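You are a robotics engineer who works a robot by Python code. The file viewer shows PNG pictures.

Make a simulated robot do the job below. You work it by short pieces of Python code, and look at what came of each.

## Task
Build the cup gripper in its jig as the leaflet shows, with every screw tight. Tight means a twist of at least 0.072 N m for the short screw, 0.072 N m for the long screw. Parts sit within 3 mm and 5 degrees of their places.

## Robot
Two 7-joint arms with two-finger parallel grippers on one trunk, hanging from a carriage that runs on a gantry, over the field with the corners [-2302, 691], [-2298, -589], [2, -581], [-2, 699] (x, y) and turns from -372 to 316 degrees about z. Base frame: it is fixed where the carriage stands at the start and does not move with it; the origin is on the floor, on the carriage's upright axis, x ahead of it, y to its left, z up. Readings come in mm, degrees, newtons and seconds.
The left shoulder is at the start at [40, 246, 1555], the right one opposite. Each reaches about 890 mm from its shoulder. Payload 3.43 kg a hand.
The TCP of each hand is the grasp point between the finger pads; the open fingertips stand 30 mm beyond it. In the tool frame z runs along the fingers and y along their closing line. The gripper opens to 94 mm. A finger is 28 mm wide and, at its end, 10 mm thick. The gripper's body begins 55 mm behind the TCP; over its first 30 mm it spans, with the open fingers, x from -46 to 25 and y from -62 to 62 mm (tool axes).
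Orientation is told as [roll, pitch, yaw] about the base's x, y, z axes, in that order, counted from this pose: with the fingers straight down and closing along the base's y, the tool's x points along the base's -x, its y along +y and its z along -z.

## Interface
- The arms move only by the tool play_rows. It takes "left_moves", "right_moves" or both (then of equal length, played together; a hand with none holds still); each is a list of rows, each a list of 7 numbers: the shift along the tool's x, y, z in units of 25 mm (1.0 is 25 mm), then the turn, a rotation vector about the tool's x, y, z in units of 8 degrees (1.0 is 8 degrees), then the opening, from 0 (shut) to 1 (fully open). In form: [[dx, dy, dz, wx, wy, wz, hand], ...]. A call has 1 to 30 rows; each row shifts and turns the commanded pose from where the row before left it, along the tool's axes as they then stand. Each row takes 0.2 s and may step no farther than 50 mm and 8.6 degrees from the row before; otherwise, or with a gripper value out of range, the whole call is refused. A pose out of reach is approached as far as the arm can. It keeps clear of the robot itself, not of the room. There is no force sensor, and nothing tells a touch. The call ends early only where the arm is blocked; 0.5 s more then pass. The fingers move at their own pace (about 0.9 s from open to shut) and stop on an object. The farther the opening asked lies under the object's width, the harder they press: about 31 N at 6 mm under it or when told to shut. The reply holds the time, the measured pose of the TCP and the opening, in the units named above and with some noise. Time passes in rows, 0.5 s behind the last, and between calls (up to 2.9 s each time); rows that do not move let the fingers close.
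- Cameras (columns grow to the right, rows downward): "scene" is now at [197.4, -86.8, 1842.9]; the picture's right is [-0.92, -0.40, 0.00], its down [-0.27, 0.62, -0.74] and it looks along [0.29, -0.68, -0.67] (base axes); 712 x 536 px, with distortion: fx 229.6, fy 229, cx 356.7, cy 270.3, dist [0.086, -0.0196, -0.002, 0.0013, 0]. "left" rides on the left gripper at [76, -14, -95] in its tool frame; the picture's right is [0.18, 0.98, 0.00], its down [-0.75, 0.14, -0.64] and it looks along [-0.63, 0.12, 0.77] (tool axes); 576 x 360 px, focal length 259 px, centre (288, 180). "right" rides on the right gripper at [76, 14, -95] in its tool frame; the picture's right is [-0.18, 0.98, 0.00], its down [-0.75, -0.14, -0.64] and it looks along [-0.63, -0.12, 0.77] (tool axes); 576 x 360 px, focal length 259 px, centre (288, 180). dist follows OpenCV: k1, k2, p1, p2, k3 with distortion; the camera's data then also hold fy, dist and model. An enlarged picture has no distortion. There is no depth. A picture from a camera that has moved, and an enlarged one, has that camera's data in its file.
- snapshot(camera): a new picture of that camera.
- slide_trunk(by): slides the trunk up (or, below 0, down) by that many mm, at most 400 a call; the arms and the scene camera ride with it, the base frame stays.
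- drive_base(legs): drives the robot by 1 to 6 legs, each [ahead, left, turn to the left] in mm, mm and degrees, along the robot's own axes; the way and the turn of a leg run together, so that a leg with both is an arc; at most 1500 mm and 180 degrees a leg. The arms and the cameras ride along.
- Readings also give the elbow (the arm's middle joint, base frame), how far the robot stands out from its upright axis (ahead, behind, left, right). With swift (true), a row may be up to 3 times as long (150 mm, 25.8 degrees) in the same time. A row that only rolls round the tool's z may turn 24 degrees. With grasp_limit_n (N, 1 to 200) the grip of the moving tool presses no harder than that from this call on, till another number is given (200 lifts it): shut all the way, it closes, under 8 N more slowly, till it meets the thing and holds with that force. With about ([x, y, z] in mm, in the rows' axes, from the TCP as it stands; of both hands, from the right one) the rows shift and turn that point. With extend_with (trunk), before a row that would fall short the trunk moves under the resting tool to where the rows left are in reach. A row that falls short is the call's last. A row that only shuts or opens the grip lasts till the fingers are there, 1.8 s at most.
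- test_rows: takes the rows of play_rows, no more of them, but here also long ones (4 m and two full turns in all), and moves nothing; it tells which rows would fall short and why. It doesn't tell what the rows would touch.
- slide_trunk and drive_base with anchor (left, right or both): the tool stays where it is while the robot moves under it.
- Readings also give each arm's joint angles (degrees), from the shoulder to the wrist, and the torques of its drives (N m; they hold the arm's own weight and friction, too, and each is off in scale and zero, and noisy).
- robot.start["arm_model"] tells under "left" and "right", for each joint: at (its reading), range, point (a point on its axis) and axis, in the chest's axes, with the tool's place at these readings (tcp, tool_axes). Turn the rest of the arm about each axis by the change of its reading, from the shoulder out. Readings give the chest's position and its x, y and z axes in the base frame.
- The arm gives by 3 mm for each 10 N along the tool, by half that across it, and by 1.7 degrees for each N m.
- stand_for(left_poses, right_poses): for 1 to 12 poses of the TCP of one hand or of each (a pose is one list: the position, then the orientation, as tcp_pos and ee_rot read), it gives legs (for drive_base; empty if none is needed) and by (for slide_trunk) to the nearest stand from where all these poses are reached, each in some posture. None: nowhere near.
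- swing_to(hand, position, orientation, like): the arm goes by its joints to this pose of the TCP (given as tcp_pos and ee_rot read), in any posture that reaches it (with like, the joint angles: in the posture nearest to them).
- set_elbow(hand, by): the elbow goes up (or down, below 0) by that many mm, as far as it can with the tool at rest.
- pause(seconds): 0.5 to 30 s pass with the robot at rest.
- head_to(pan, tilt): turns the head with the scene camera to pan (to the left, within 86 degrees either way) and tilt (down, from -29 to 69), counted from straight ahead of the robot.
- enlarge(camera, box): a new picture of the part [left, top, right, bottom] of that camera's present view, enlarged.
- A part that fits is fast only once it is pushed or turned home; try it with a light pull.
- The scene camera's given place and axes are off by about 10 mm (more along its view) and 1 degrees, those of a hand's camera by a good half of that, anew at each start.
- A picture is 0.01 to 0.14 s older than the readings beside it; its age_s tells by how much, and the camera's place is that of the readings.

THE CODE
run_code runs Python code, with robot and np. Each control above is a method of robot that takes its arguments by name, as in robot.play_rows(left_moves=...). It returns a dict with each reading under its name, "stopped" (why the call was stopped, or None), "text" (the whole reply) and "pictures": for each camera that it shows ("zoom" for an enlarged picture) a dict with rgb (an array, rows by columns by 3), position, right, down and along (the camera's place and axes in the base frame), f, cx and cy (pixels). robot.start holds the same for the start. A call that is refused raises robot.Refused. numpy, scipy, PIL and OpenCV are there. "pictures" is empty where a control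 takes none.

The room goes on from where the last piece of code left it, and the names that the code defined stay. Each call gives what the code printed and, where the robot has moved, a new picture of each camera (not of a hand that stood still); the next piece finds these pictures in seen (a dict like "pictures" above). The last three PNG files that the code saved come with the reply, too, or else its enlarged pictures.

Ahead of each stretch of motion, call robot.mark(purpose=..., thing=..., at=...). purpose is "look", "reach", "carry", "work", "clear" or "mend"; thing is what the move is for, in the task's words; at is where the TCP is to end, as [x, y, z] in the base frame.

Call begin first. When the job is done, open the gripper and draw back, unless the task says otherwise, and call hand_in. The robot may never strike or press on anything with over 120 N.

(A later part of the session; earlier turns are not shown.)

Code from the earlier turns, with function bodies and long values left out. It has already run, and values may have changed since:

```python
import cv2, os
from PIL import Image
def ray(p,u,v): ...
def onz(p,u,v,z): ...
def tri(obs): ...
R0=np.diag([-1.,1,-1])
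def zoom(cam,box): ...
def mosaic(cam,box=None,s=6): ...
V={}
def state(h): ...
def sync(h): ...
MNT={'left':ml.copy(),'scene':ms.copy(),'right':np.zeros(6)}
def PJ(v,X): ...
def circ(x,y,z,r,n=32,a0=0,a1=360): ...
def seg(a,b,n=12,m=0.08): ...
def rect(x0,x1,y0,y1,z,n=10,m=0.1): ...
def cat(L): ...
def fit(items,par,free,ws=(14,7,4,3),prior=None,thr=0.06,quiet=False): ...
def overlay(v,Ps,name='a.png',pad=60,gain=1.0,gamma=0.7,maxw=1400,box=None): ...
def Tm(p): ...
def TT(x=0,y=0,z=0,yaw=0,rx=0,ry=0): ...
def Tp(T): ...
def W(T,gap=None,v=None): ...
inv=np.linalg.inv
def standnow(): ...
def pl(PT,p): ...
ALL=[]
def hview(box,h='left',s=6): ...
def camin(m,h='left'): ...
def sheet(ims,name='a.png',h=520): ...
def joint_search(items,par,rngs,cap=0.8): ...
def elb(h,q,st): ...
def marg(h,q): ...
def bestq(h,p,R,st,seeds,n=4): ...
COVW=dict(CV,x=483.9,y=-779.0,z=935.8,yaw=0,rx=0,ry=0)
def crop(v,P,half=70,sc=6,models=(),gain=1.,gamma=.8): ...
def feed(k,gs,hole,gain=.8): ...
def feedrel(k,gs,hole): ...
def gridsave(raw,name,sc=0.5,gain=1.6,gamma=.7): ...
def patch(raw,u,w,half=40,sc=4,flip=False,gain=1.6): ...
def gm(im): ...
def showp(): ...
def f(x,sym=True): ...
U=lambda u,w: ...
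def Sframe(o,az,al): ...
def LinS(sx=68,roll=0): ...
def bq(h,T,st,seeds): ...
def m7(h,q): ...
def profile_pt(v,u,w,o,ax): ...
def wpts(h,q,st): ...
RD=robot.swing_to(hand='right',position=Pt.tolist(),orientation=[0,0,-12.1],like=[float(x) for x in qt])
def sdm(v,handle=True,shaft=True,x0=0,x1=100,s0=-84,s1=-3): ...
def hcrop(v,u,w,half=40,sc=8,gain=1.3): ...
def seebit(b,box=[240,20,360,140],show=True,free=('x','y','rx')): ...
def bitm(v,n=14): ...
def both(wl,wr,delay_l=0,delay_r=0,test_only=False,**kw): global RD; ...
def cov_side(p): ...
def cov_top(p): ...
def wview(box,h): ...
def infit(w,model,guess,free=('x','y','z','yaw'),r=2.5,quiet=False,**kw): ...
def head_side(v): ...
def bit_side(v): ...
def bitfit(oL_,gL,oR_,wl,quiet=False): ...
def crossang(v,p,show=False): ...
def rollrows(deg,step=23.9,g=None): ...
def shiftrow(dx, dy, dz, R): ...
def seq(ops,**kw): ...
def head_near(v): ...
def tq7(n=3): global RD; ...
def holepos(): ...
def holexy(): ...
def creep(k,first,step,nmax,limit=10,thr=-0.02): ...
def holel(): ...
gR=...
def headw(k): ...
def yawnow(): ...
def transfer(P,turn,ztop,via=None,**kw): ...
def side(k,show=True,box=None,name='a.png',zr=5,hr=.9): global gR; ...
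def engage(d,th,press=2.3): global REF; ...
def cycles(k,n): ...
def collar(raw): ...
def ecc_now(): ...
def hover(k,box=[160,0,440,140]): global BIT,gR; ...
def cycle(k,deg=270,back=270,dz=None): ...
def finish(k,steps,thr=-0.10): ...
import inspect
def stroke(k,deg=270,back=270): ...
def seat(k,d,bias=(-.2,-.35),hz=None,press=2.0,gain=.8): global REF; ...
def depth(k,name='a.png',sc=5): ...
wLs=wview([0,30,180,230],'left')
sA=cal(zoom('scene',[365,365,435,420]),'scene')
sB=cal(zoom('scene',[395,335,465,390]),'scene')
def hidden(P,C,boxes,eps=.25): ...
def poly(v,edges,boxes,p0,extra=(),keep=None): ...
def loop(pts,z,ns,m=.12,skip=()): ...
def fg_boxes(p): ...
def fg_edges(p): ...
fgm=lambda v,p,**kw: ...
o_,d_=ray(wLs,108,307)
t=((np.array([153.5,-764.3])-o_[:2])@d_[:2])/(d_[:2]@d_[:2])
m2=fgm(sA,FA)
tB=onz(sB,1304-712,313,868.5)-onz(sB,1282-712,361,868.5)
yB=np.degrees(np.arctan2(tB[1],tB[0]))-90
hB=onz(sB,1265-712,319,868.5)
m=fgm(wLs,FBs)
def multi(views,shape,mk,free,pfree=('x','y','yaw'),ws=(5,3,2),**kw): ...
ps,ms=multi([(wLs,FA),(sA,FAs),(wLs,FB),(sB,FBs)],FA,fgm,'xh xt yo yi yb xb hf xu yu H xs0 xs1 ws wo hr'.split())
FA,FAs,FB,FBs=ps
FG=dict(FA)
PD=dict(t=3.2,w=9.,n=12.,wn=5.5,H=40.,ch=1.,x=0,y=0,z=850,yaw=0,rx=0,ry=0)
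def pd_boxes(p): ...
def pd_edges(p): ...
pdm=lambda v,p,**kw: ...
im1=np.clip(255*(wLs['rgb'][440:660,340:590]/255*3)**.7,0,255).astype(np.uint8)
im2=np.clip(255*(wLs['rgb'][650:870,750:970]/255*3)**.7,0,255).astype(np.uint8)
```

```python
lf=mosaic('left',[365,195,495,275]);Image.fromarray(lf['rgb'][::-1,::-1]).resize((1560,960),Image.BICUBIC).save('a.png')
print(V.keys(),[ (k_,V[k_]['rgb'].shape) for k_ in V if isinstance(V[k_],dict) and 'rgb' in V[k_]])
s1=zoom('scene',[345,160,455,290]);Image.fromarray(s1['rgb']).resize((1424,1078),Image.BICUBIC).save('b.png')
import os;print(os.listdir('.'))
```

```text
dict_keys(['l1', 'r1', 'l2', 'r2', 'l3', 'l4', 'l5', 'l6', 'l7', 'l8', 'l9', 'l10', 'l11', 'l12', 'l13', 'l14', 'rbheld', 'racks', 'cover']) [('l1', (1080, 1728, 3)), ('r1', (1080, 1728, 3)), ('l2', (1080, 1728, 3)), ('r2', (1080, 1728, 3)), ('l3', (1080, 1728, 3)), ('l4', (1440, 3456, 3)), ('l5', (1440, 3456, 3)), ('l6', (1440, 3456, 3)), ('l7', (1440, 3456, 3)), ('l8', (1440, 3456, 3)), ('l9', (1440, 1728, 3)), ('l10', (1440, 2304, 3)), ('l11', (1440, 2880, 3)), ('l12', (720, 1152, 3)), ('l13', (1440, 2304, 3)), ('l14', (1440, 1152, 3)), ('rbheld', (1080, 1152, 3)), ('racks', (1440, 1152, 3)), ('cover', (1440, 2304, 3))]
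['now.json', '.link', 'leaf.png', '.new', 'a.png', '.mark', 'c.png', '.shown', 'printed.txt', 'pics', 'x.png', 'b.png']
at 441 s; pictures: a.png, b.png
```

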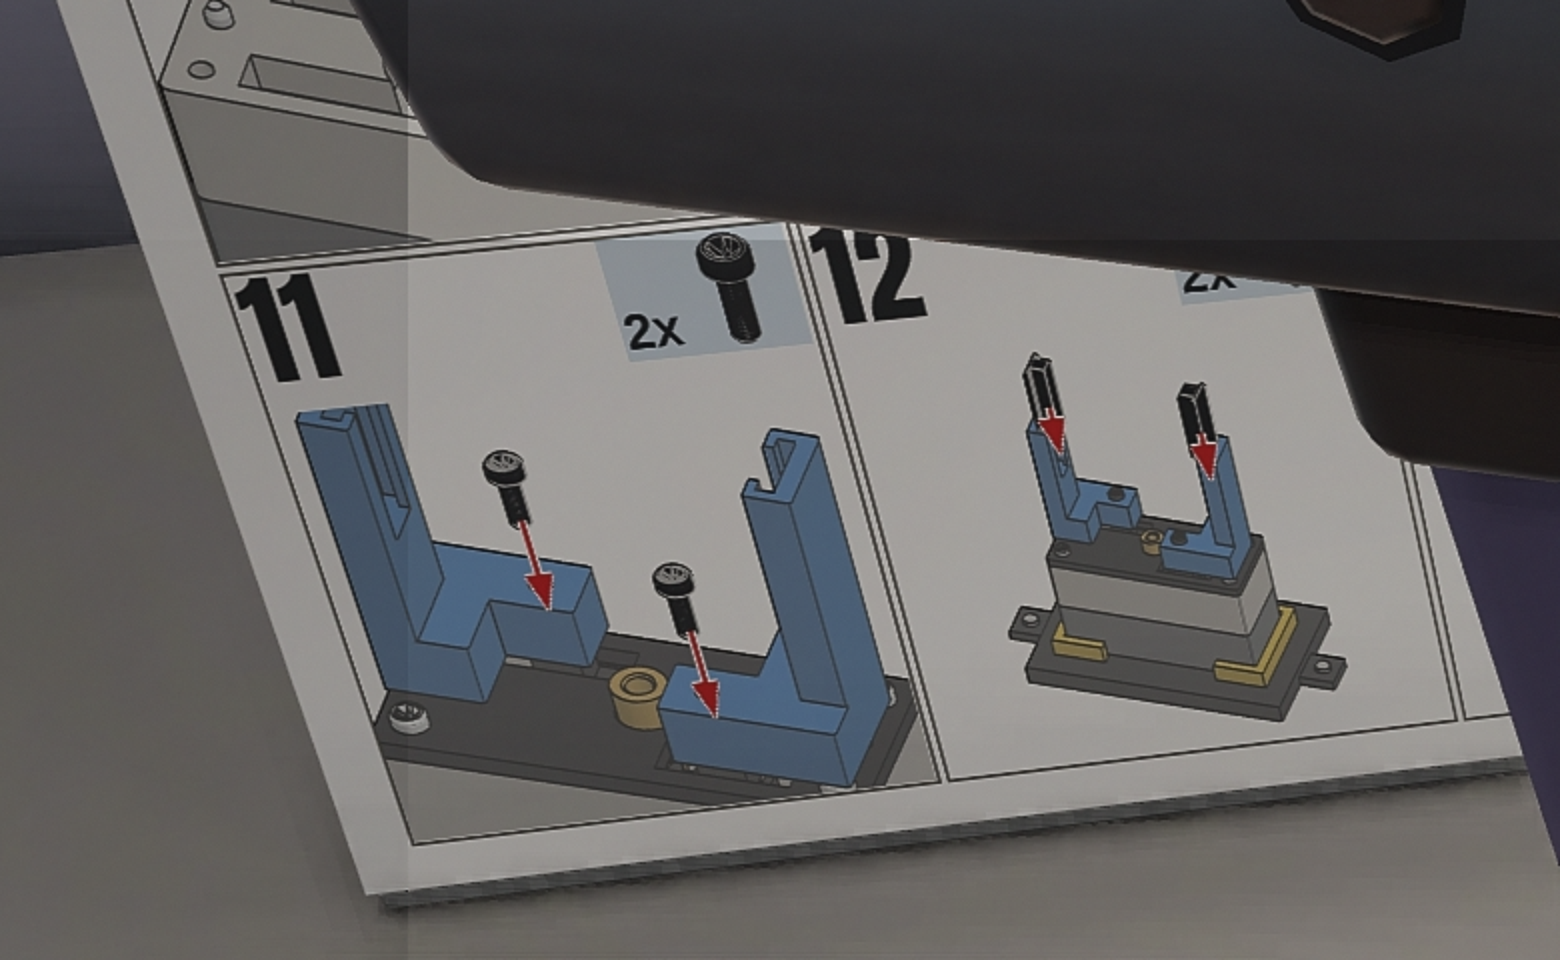

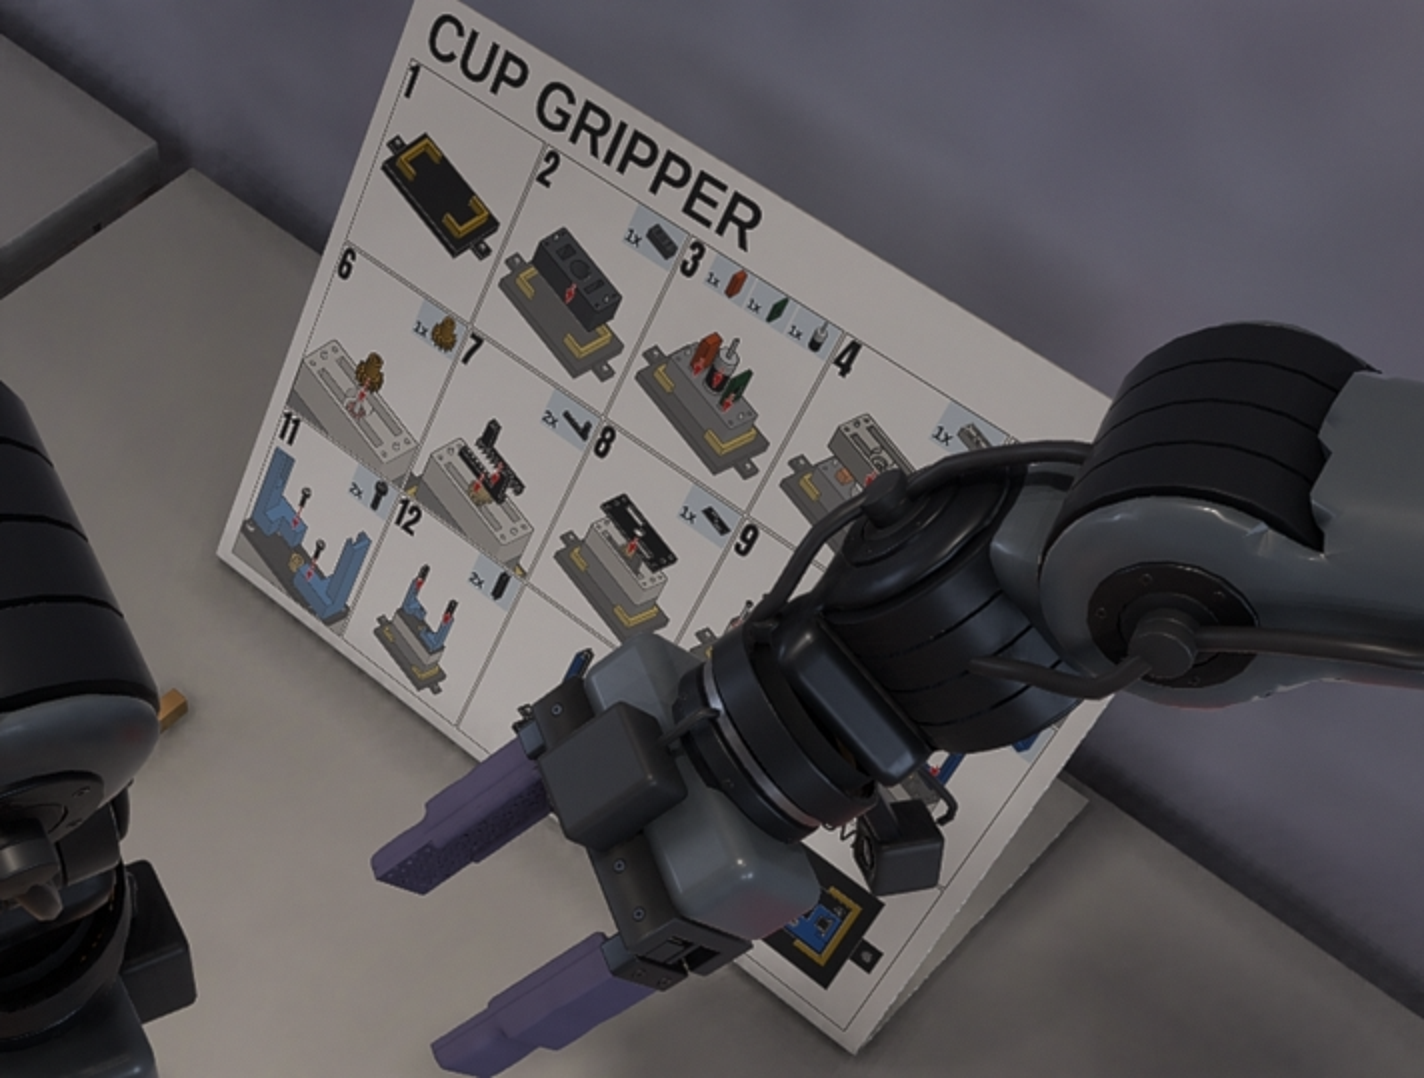

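```python
im=lf['rgb'][::-1,::-1]
a=im[165:250,495:620];a=np.clip(255*(a/255*1.6)**.6,0,255).astype(np.uint8)
Image.fromarray(a).resize((1500,1020),Image.LANCZOS).save('a.png')
print(len(ALL));print(Image.open('leaf.png').size)
Image.open('leaf.png').save('b.png')
```

```text
222
(1800, 1200)
at 441 s; pictures: a.png, b.png
```

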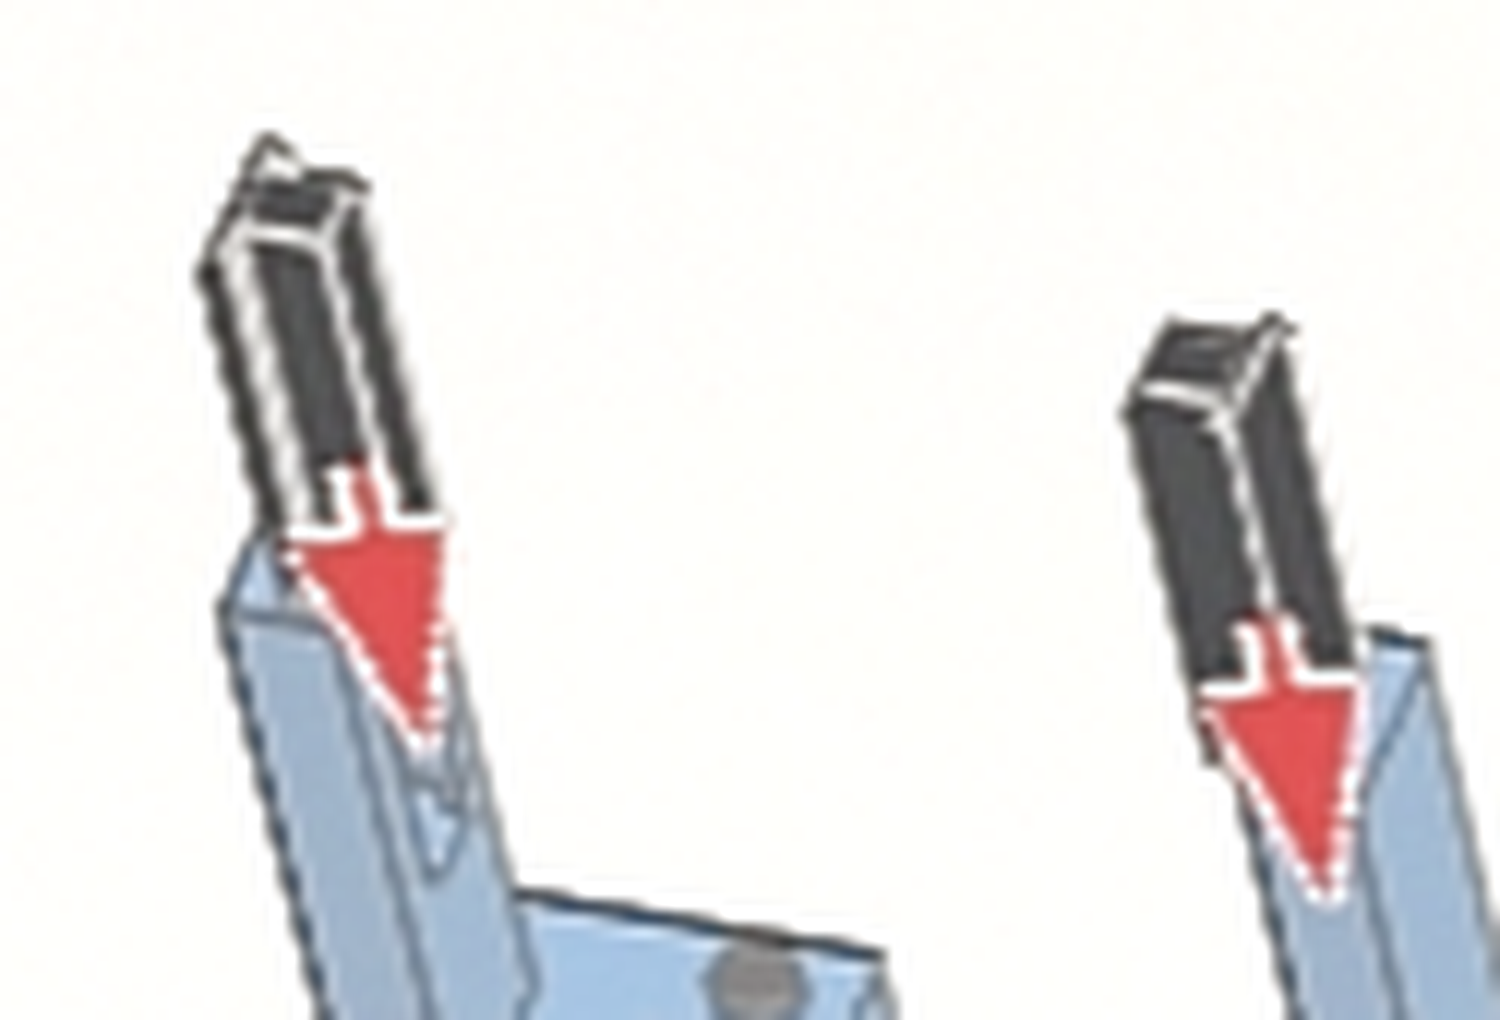

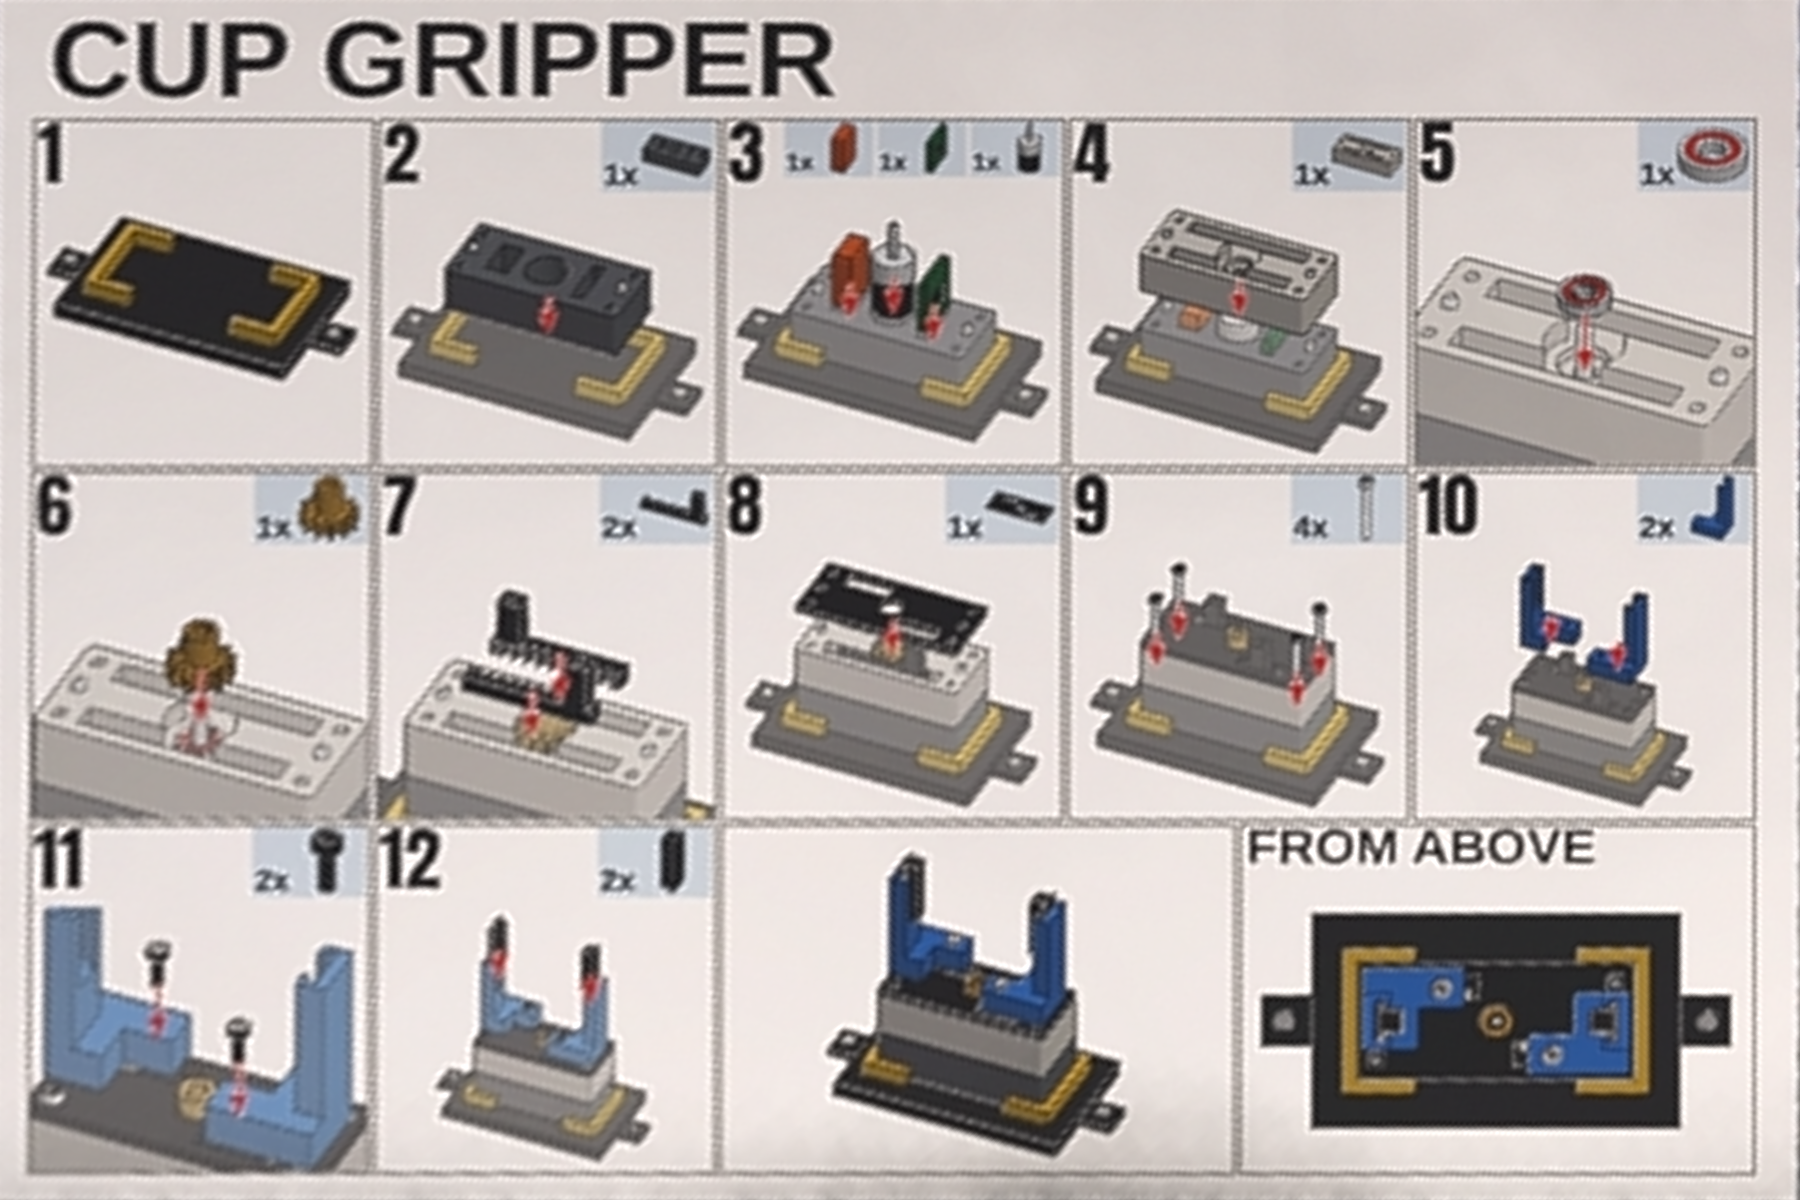

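```python
PD.update(t=3.8,H=49.5,ch=3.5,n=13.)
def findpad(v,g,r=4,ry=12):
    m=pdm(v,g);p=joint_search([(v,m)],g,dict(x=(r,.5),y=(r,.5),yaw=(ry,3)));m=pdm(v,p);return fit([(v,m)],p,['x','y','yaw'],ws=(5,3))
PA=findpad(wLs,dict(PD,x=120.5,y=-835,yaw=-27));PAs=findpad(sA,PA);PB=findpad(wLs,dict(PD,x=182,y=-908,yaw=-15+0),r=6,ry=24);PBs=findpad(sB,PB)
ps,ms=multi([(wLs,PA),(sA,PAs),(wLs,PB),(sB,PBs)],PD,pdm,'t w n wn H'.split())
PA,PAs,PB,PBs=ps
sheet([overlay(v,m(p),None,gain=2.2,pad=20) for v,m,p in zip([wLs,sA,wLs,sB],ms,ps)],'a.png',h=420)
print(RD['right_joint angles'],standnow())
```

```text
fit: n 57 of 77 inl 45 med 0.24 x=120.41(0.10) y=-834.77(0.11) yaw=-27.78(0.52)
fit: n 46 of 74 inl 27 med 0.89 x=122.02(0.10) y=-835.82(0.16) yaw=-27.67(0.52)
fit: n 44 of 78 inl 29 med 0.21 x=181.72(0.18) y=-908.28(0.13) yaw=12.90(0.86)
fit: n 54 of 81 inl 40 med 0.31 x=183.14(0.10) y=-911.11(0.21) yaw=21.66(0.65)
fit: n 232 of 310 inl 226 med 0.16 t=3.03(0.08) w=9.43(0.11) n=12.20(0.08) wn=5.98(0.08) H=50.28(0.17) x0_=121.42(0.17) y0_=-834.56(0.12) yaw0_=-31.46(0.65) x1_=122.08(0.08) y1_=-836.45(0.15) yaw1_=-27.29(0.49) x2_=182.86(0.17) y2_=-908.26(0.14) yaw2_=18.05(0.70) x3_=183.64(0.10) y3_=-911.06(0.18) yaw3_=19.91(0.63)
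[88.9, 51.3, -112.9, 94.8, -29.0, 29.2, 54.8] (-0.7, -570.1, np.float64(-27.608028743467756), 1403.1)
at 441 s; pictures: a.png
```

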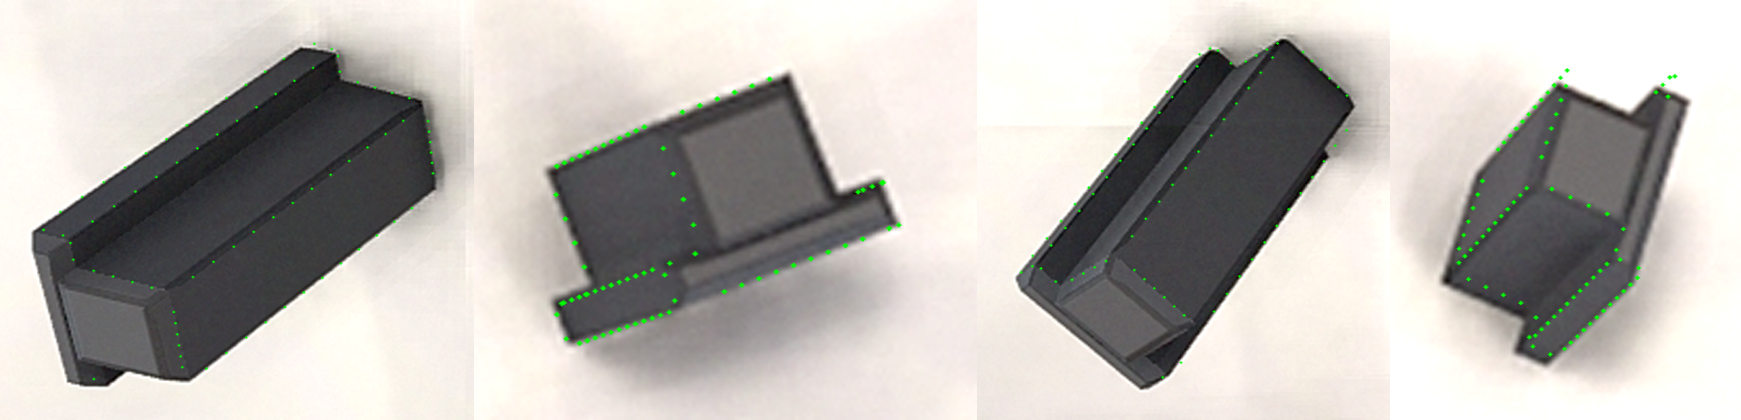

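```python
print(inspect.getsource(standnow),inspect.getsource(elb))
st=standnow();q0=RD['right_joint angles']
TPm=TT(458.9,-763.5,941.9,0);TPp=TT(507.5,-794.2,941.9,180)
def G_f(g,dz=85.2-2): return TT(-28.2,-15.25,dz,g)
keys={}
for g in (-90,180,90):
    keys['pickB g%d'%g]=Tm(FB)@G_f(g);keys['put+ g%d'%g]=TPp@G_f(g);keys['pickA g%d'%g]=Tm(FA)@G_f(g);keys['put- g%d'%g]=TPm@G_f(g)
for n,T in keys.items():
    out=[]
    for s in [st,(st[0],st[1],-22,st[3])]:
        q=bestq('right',T[:3,3],T[:3,:3]@R0,s,[np.array(q0,float),np.array([90,30,-115,80,-60,20,0.]),np.array([90,30,-115,80,-60,20,-120.]),np.array([90,30,-115,80,-60,20,120.])],0)
        out.append(None if q is None else (round(marg('right',q)),q.round(0).tolist()))
    print(n,T[:3,3].round(0),round(Tp(T)['yaw']),out)
```

```text
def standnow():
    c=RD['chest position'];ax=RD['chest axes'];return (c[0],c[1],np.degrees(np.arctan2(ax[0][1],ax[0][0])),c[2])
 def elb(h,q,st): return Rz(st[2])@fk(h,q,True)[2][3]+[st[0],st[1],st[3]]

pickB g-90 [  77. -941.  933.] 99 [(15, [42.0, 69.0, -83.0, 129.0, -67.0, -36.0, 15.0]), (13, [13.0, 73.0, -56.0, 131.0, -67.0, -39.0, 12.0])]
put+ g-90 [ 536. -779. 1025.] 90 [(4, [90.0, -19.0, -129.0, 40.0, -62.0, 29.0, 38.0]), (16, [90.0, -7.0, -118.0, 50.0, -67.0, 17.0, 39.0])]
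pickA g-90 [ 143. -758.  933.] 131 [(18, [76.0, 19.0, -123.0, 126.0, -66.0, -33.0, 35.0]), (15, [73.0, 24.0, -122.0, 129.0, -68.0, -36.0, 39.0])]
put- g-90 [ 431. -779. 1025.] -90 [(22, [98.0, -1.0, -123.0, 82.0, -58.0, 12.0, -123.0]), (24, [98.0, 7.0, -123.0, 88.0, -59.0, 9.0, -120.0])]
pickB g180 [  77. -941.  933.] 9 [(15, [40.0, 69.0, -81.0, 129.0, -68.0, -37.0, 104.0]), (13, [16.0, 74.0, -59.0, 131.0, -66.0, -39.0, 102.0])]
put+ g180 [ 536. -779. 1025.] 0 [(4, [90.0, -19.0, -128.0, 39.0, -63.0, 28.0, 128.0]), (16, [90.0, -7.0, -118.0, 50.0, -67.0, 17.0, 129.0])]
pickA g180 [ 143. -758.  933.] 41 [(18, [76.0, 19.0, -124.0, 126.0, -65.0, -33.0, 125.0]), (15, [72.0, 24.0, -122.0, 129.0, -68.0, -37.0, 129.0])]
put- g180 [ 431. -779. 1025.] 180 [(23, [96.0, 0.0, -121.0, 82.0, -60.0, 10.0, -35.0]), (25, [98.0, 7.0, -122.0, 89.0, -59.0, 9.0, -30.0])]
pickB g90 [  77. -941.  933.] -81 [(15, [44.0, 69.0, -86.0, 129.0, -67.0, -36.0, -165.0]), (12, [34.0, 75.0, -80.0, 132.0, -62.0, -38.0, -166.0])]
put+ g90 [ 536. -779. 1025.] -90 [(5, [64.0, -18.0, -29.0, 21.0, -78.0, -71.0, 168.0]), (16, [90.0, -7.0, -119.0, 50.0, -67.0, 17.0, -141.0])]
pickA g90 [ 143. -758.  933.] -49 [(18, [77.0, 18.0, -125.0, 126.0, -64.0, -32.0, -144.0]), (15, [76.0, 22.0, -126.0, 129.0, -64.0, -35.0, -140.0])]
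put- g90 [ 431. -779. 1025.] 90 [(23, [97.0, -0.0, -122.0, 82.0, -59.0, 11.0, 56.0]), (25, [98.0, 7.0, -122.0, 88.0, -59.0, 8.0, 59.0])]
at 441 s; pictures: none, as the robot has not moved
```

```python
def camview(T,h):
    Rc,tc=camin(MNT[h],h);R=T[:3,:3]@Rc;return dict(position=T[:3,3]+T[:3,:3]@tc,R=R,right=R[:,0],down=R[:,1],along=R[:,2],f=259.,cx=288.,cy=180.)
pts=np.array([(424,-752,936),(544,-752,936),(544,-806,936),(424,-806,936),(459,-763.5,956),(507.5,-794,956),(431,-779,1027),(536,-779,1027),(431,-779,1080),(536,-779,1080)],float)
base=robot.snapshot(camera='left')['pictures']['left']['rgb'];ims=[]
for T in [TT(610,-625,1105,-100,0,-20),TT(560,-590,1100,-80,0,-25),TT(620,-620,1100,-150,0,-25)]:
    v=camview(T,'left');uv=PJ(v,pts);im=base.copy()
    for u,w in uv: cv2.circle(im,(int(u),int(w)),3,(0,255,0),-1)
    ims.append(im);q=bestq('left',T[:3,3],T[:3,:3]@R0,(st[0],st[1],-22,st[3]),[np.array(RD['left_joint angles'],float)],0)
    print(v['position'].round(0),'tip',(T@[0,0,-174,1])[:3].round(0),None if q is None else (round(marg('left',q)),q.round(0)))
sheet(ims,'a.png',h=360)
```

```text
[ 616. -518. 1170.] tip [ 600. -684.  941.] (29, array([ 102.,   34., -118.,   83.,  -51.,   21.,   66.]))
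[ 528. -482. 1155.] tip [ 573. -662.  942.] (33, array([  95.,   51., -108.,  105.,  -51.,    1.,   86.]))
[ 711. -553. 1155.] tip [ 556. -657.  942.] (19, array([  99.,   17., -128.,   54.,  -64.,   52.,    2.]))
at 441 s; pictures: a.png
```

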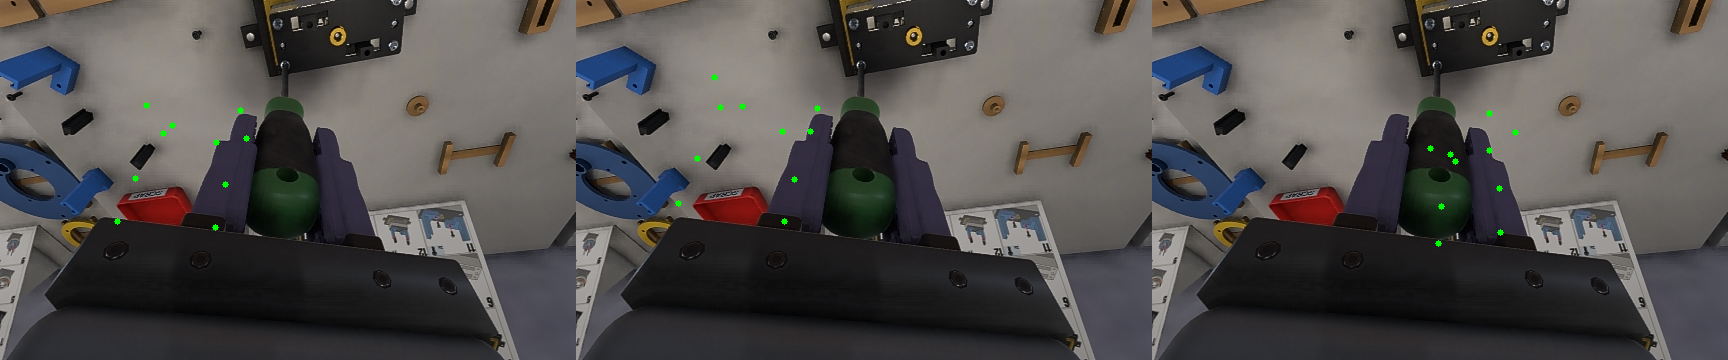

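```python
ims=[]
for T in [TT(640,-650,1095,-100,0,-32),TT(615,-635,1095,-92,0,-32),TT(640,-660,1090,-108,0,-38)]:
    v=camview(T,'left');uv=PJ(v,pts);im=base.copy()
    for u,w in uv: cv2.circle(im,(int(u),int(w)),3,(0,255,0),-1)
    ims.append(im);q=bestq('left',T[:3,3],T[:3,:3]@R0,(st[0],st[1],-22,st[3]),[np.array(RD['left_joint angles'],float)],0)
    print(v['position'].round(0),'tip',(T@[0,0,-174,1])[:3].round(0),None if q is None else (round(marg('left',q)),q.round(0)))
sheet(ims,'a.png',h=360)
```

```text
[ 648. -532. 1136.] tip [ 624. -741.  947.] (38, array([  92.,   35., -109.,   73.,  -46.,   26.,   58.]))
[ 607. -517. 1136.] tip [ 612. -727.  947.] (40, array([  92.,   42., -107.,   86.,  -44.,   16.,   68.]))
[ 666. -541. 1119.] tip [ 607. -762.  953.] (37, array([  90.,   33., -110.,   67.,  -43.,   35.,   50.]))
at 441 s; pictures: a.png
```

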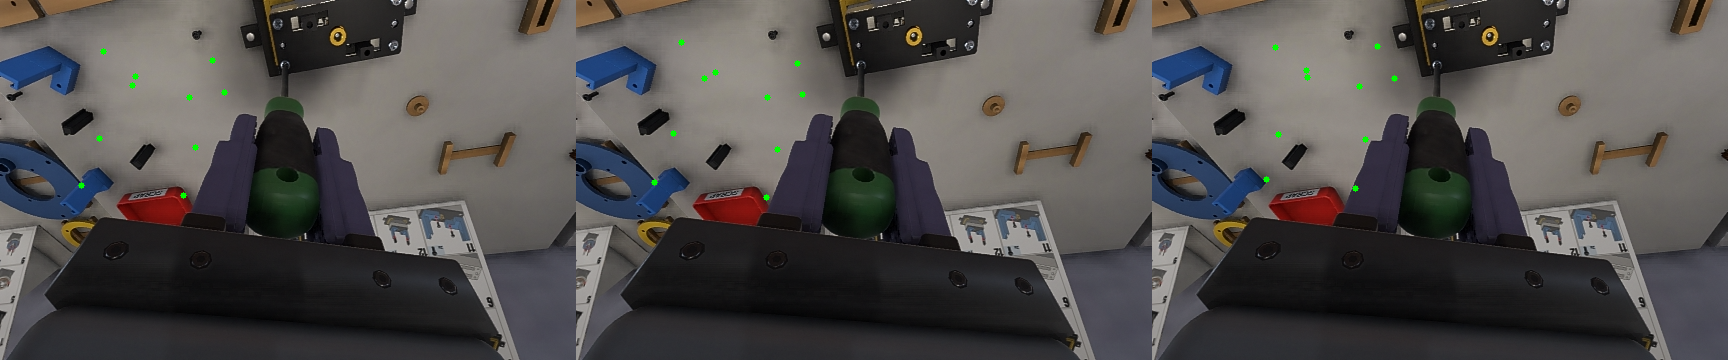

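```python
OBL=TT(640,-650,1095,-100,0,-32)
robot.mark(purpose='clear',thing='screwdriver, out of the first long screw',at=[431,-799,1158])
seq([('s',0,0,8),('s',0,0,20),('s',0,0,20)])
robot.mark(purpose='reach',thing='first blue finger',at=[77,-941,990])
RD=robot.drive_base(legs=[[0,0,5.6]]);print(RD['stopped'],standnow())
sync('left'); sync('right'); state('left'); state('right')
```

```text
t 442.5 left tcp [430.8, -796.1, 1155.3] [0.1, 0.3, -111.9] gap 31.5 q [108.4, 5.6, -112.1, 88.1, -70.6, 18.8, 87.9] chestz 1403.1 stopped None
None (-1.0, -570.1, np.float64(-22.061011256653064), 1403.1)
   cam-tcp [ 451.35 -753.81 1154.99] [   0.09    0.32 -106.18] | cmd [ 451.35 -753.81 1154.99] [   0.09    0.32 -106.18]
   cam-tcp [ 419.85 -913.86 1081.42] [  0.08 -47.96  65.47] | cmd [ 419.85 -913.86 1081.42] [  0.08 -47.96  65.47]
at 444 s; pictures: scene, right, left
```

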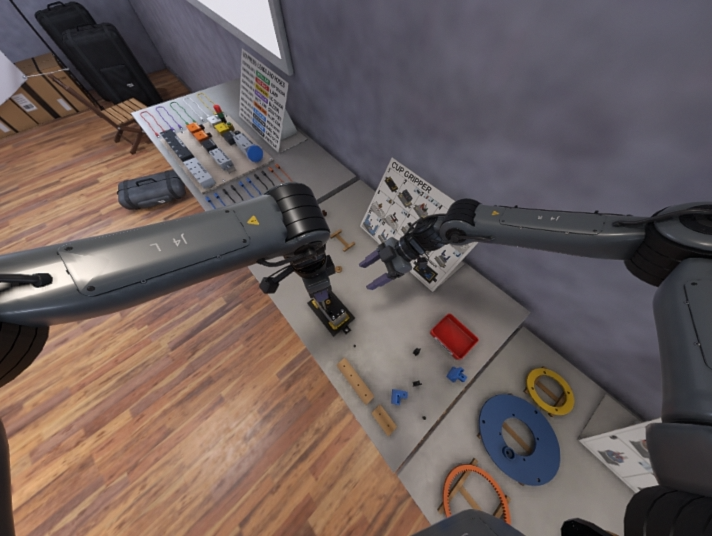

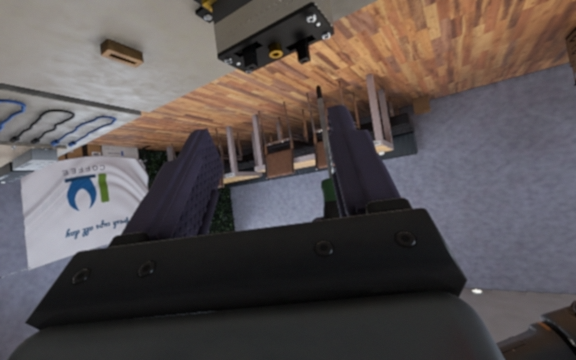

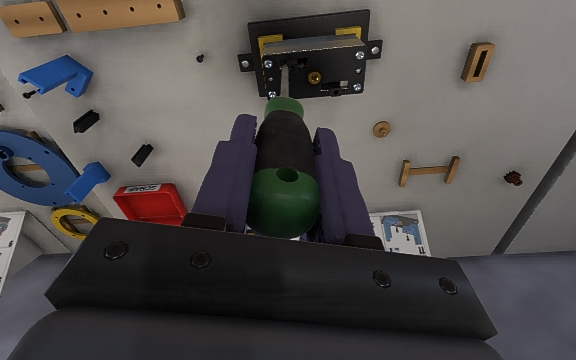

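```python
wl=wview([245,20,385,115],'left');oL,gL=infit(wl,cov_top,dict(COVW,ry=0),free=('x','y','z','yaw','rx','ry'),r=4,prior=dict(rx=.2,ry=.2))
wr=wview([200,0,350,80],'right');oR,gR2=infit(wr,cov_side,dict(gR,x=483,y=-779,z=935),free=('x','y','z','yaw','rx','ry'),r=4,prior=dict(rx=.3,ry=.5,yaw=.3))
PT=dict(a=6.02,b=5.02,hr=2.7)
def po_edges(p):
    a,b=p['a'],p['b'];return cat([circ(0,0,0,p['hr'],20),rect(-a,a,-b,b,0,8,.17)]+[seg((sx*a,sy*b,-1),(sx*a,sy*b,-12),7) for sx in (1,-1) for sy in (1,-1)])
pom=lambda v,p,**kw:poly(v,po_edges,lambda p:[(-p['a'],p['a'],-p['b'],p['b'],-20,0)],p,**kw)
POST={};ims=[]
for s,g in [(-1,dict(PT,x=-25,y=15.5,z=19.6,yaw=0,rx=0,ry=0)),(1,dict(PT,x=23.6,y=-15.2,z=19.6,yaw=0,rx=0,ry=0))]:
    its=[(o,pom(o,g)) for o in (oL,oR)];p=joint_search(its,g,dict(x=(1.5,.3),y=(1.2,.3),z=(1,.5)));p=fit(its,p,['x','y','z','yaw'],ws=(3,2),prior=dict(yaw=1));POST[s]=p
    ims+=[crop(o,[p['x'],p['y'],p['z']-3],90,3,[m(p)],gain=2.) for o,m in its]
sheet(ims,'a.png',h=450)
```

```text
fit: n 116 of 144 inl 115 med 0.29 x=484.34(0.04) y=-779.13(0.07) z=934.85(0.19) yaw=0.21(0.06) rx=-0.01(0.07) ry=0.00(0.07)
fit: n 78 of 125 inl 78 med 0.30 x=483.31(0.20) y=-778.95(0.43) z=933.92(0.29) yaw=-0.18(0.17) rx=0.06(0.08) ry=-0.13(0.12)
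fit: n 92 of 142 inl 91 med 0.22 x=-25.37(0.04) y=15.87(0.04) z=20.40(0.04) yaw=0.09(0.31)
fit: n 82 of 146 inl 79 med 0.31 x=23.04(0.05) y=-14.86(0.05) z=20.35(0.06) yaw=1.04(0.60)
at 444 s; pictures: a.png
```

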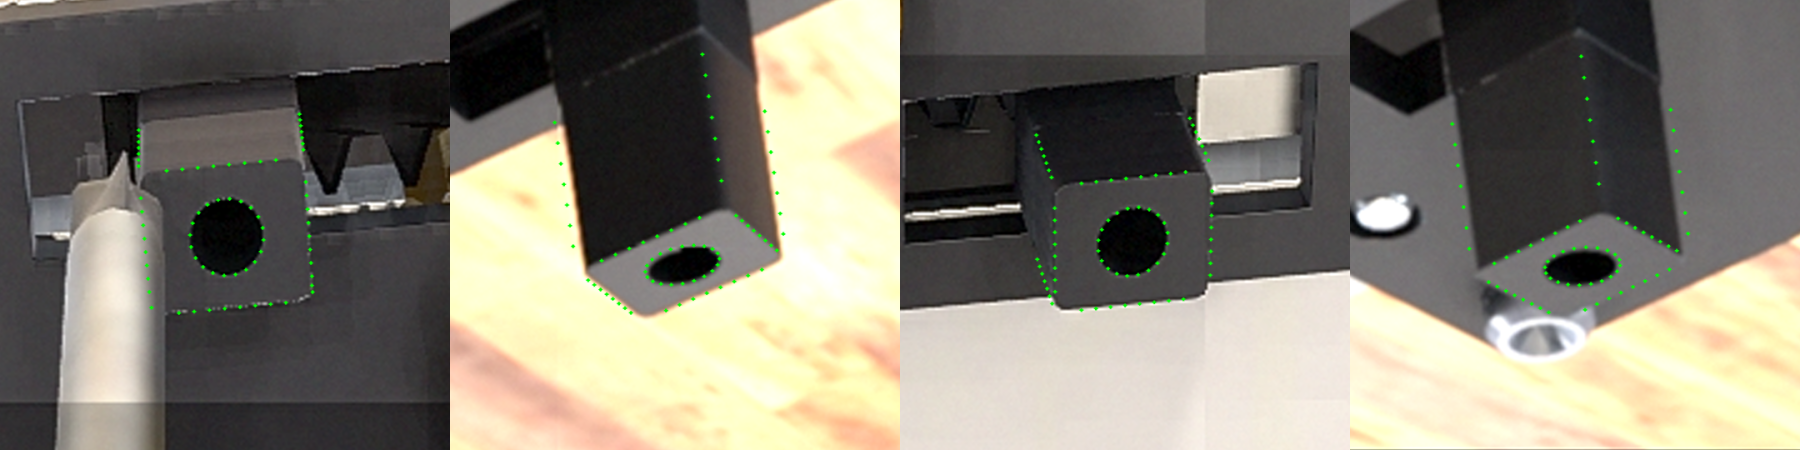

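```python
COVW.update(x=484.1,y=-779.05,z=935.2)
FBw=dict(FG,x=51.0,y=-961.3,z=850,yaw=-170.7);FAw=dict(FG,x=131.2,y=-788.9,z=850,yaw=-138.5)
GF=G_f(-90,77.)
Th=TT(0,0,55)@Tm(FBw)@GF
robot.mark(purpose='reach',thing='first blue finger',at=[float(x) for x in Th[:3,3]])
wl=[W(TT(560,-690,1150,-103,0,-16)),W(OBL)]
wr=[W(TT(250,-930,1075,82,0,-22),34),W(TT(0,0,30)@Th,34),W(Th,34,15)]
print(both(wl,wr))
```

```text
12 every row is in reach
t 446.5 left tcp [637.9, -651.0, 1097.2] [-0.2, -31.9, -99.8] gap 31.5 q [95.3, 35.0, -114.6, 75.1, -42.0, 27.3, 62.1] chestz 1401.5 stopped None
t 446.5 right tcp [77.5, -941.0, 983.8] [0.0, 0.4, 99.3] gap 34.7 q [83.2, 75.6, -125.2, 139.8, -61.6, -32.1, 25.3] chestz 1401.5 stopped None
True
at 446 s; pictures: scene, right, left
```

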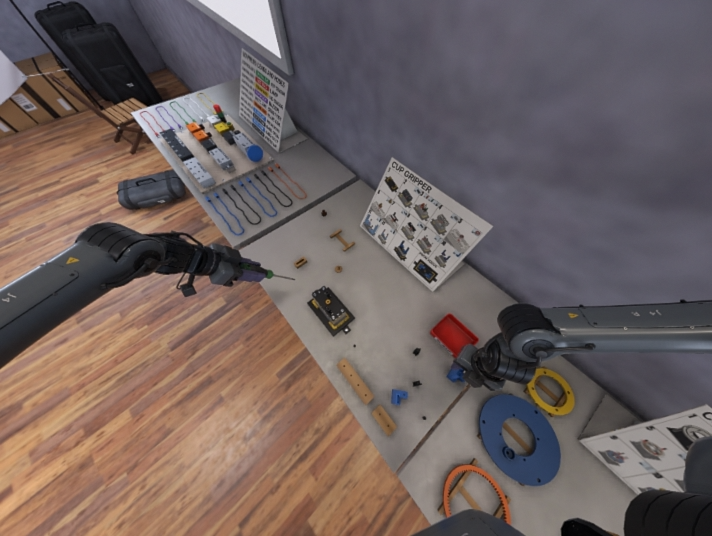

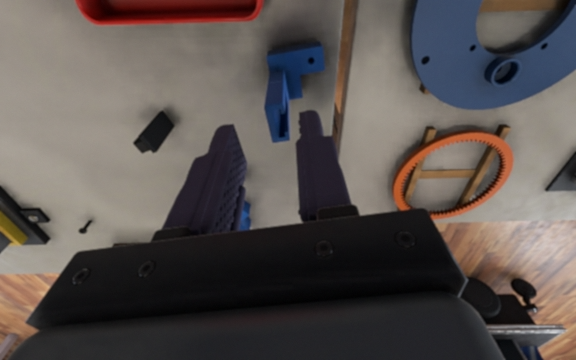

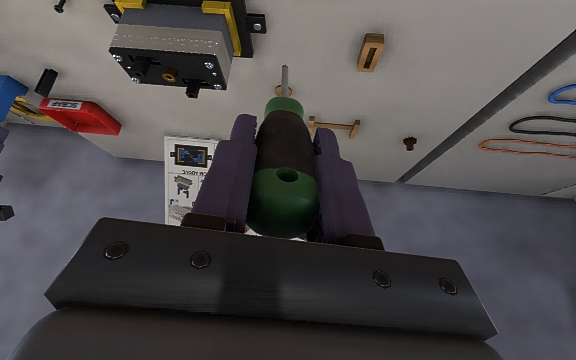

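```python
v=hview([240,30,336,150],'right');g=dict(FBw,**Tp(inv(v['Th'])@Tm(FBw)))
m=fgm(v,g);g=joint_search([(v,m)],g,dict(x=(3,.5),y=(3,.5),z=(2,1)));m=fgm(v,g);g=fit([(v,m)],g,['x','y','z','yaw','rx','ry'],ws=(5,3,2),prior=dict(rx=.2,ry=.2))
overlay(v,m(g),'a.png',gain=1.3,maxw=1100)
vB1,gB1=v,g
print('grasp in hand',Tp(Tm(g)@GF),'world',Tp(v['Th']@Tm(g)))
lf2=zoom('left',[160,135,224,175]);Image.fromarray(np.clip(255*(lf2['rgb'][::-1,::-1]/255*1.3)**.7,0,255).astype(np.uint8)).resize((1440,900),Image.LANCZOS).save('b.png')
```

```text
fit: n 62 of 209 inl 59 med 0.23 x=-14.12(0.07) y=29.70(0.08) z=-133.35(0.29) yaw=89.26(0.14) rx=-0.28(0.07) ry=-0.19(0.08)
grasp in hand {'x': 0.380021249456755, 'y': 1.0528328553528254, 'z': -56.37296064976462, 'rx': 0.1898454495908486, 'ry': -0.2817286822182631, 'yaw': -0.7370813648530145} world {'x': 48.31069416235795, 'y': -962.2969515965461, 'z': 848.9871366295197, 'rx': -0.02692644104047554, 'ry': -0.23229754565714142, 'yaw': -171.45361813124057}
at 446 s; pictures: a.png, b.png
```

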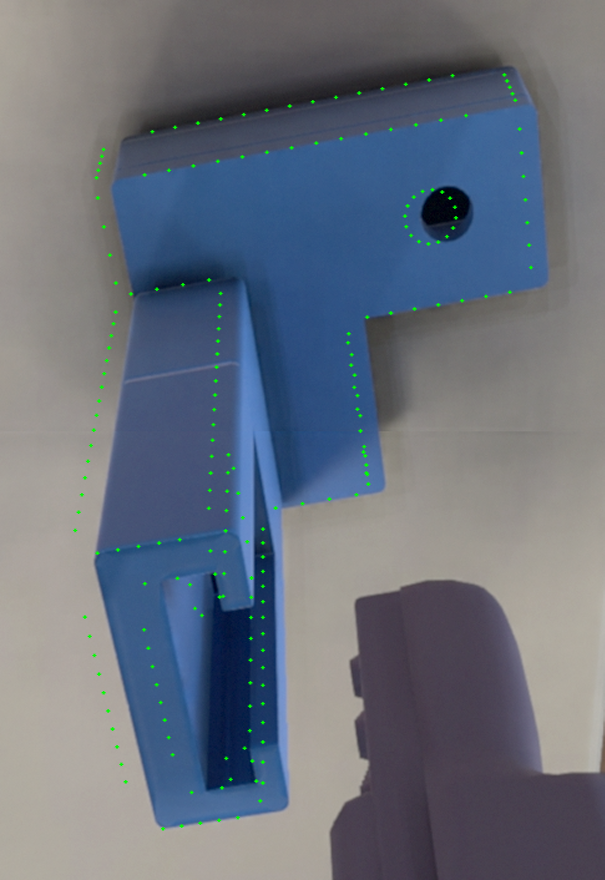

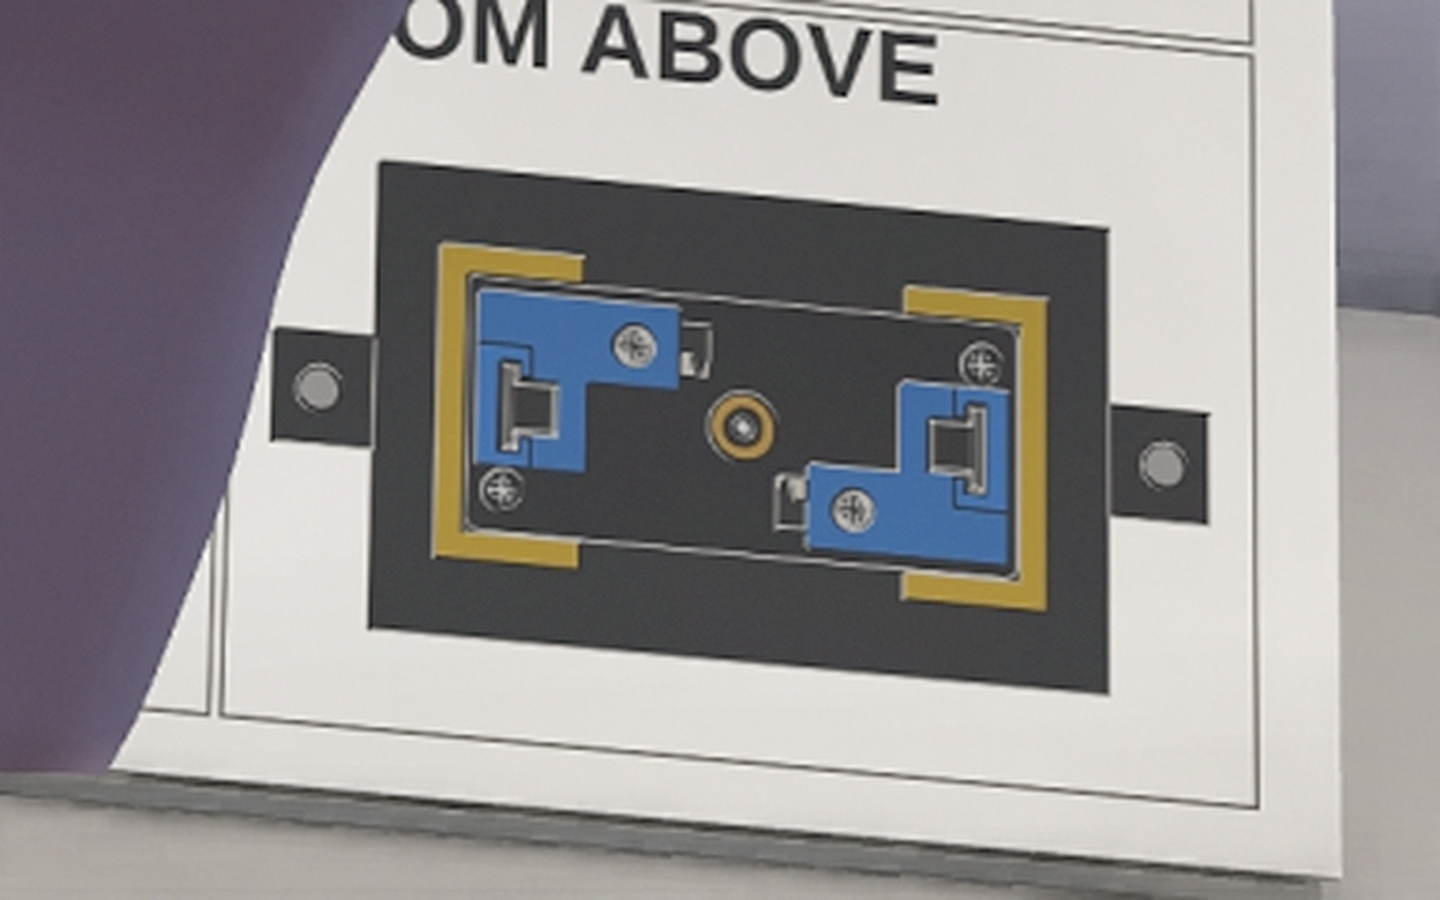

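```python
def seefinger(v,g,r=5,free=('x','y','z','yaw','rx','ry'),tilt=.2,**kw):
    m=fgm(v,g,**kw)
    if r: g=joint_search([(v,m)],g,dict(x=(r*.7,.5),y=(r,.5),z=(2,1)))
    m=fgm(v,g,**kw);g=fit([(v,m)],g,list(free),ws=(5,3,2),prior={a:tilt for a in ('rx','ry') if a in free});return g,m
g,m=seefinger(v,g)
ps,ms=multi([(v,g),(wLs,FA),(sA,FAs),(wLs,FB),(sB,FBs)],FG,fgm,'xh xt yo yi yb xb hf xu yu H xs0 xs1 ws wo hr'.split(),pfree=('x','y','yaw'),ws=(3,2))
g=ps[0];FG={**FG,**{a:g[a] for a in 'xh xt yo yi yb xb hf xu yu H xs0 xs1 ws wo hr'.split()}}
g,m=seefinger(v,g,r=0);overlay(v,m(g),'a.png',gain=1.3,maxw=1100);gB1=g
print('grasp in hand',Tp(Tm(g)@GF),'world',Tp(v['Th']@Tm(g)))
```

```text
fit: n 79 of 209 inl 78 med 0.25 x=-14.04(0.07) y=31.67(0.07) z=-133.55(0.25) yaw=89.29(0.13) rx=-0.28(0.05) ry=-0.11(0.06)
fit: n 533 of 911 inl 529 med 0.21 xh=-33.70(0.08) xt=9.91(0.10) yo=9.01(0.06) yi=-8.94(0.07) yb=-28.07(0.09) xb=-10.22(0.10) hf=18.03(0.11) xu=-22.61(0.11) yu=-2.32(0.08) H=85.24(0.09) xs0=-29.18(0.09) xs1=-24.66(0.09) ws=9.81(0.06) wo=6.14(0.11) hr=2.64(0.04) x0_=-14.01(0.07) y0_=31.59(0.08) yaw0_=89.25(0.13) x1_=131.29(0.12) y1_=-788.19(0.06) yaw1_=-138.90(0.14) x2_=131.07(0.09) y2_=-789.50(0.07) yaw2_=-138.05(0.17) x3_=51.14(0.15) y3_=-960.43(0.14) yaw3_=-170.89(0.23) x4_=50.84(0.09) y4_=-962.18(0.08) yaw4_=-170.68(0.18)
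fit: n 89 of 209 inl 87 med 0.21 x=-14.05(0.06) y=31.54(0.05) z=-133.41(0.25) yaw=89.28(0.10) rx=-0.29(0.05) ry=-0.07(0.06)
grasp in hand {'x': 0.45125990911881075, 'y': 3.0653301249004237, 'z': -56.366121674779066, 'rx': 0.06712514682069191, 'ry': -0.2893550471167131, 'yaw': -0.7211125963786149} world {'x': 46.47971866674659, 'y': -962.5238049900986, 'z': 848.9323806157051, 'rx': -0.03456448730664134, 'ry': -0.1096482651306192, 'yaw': -171.4376982407706}
at 446 s; pictures: a.png
```

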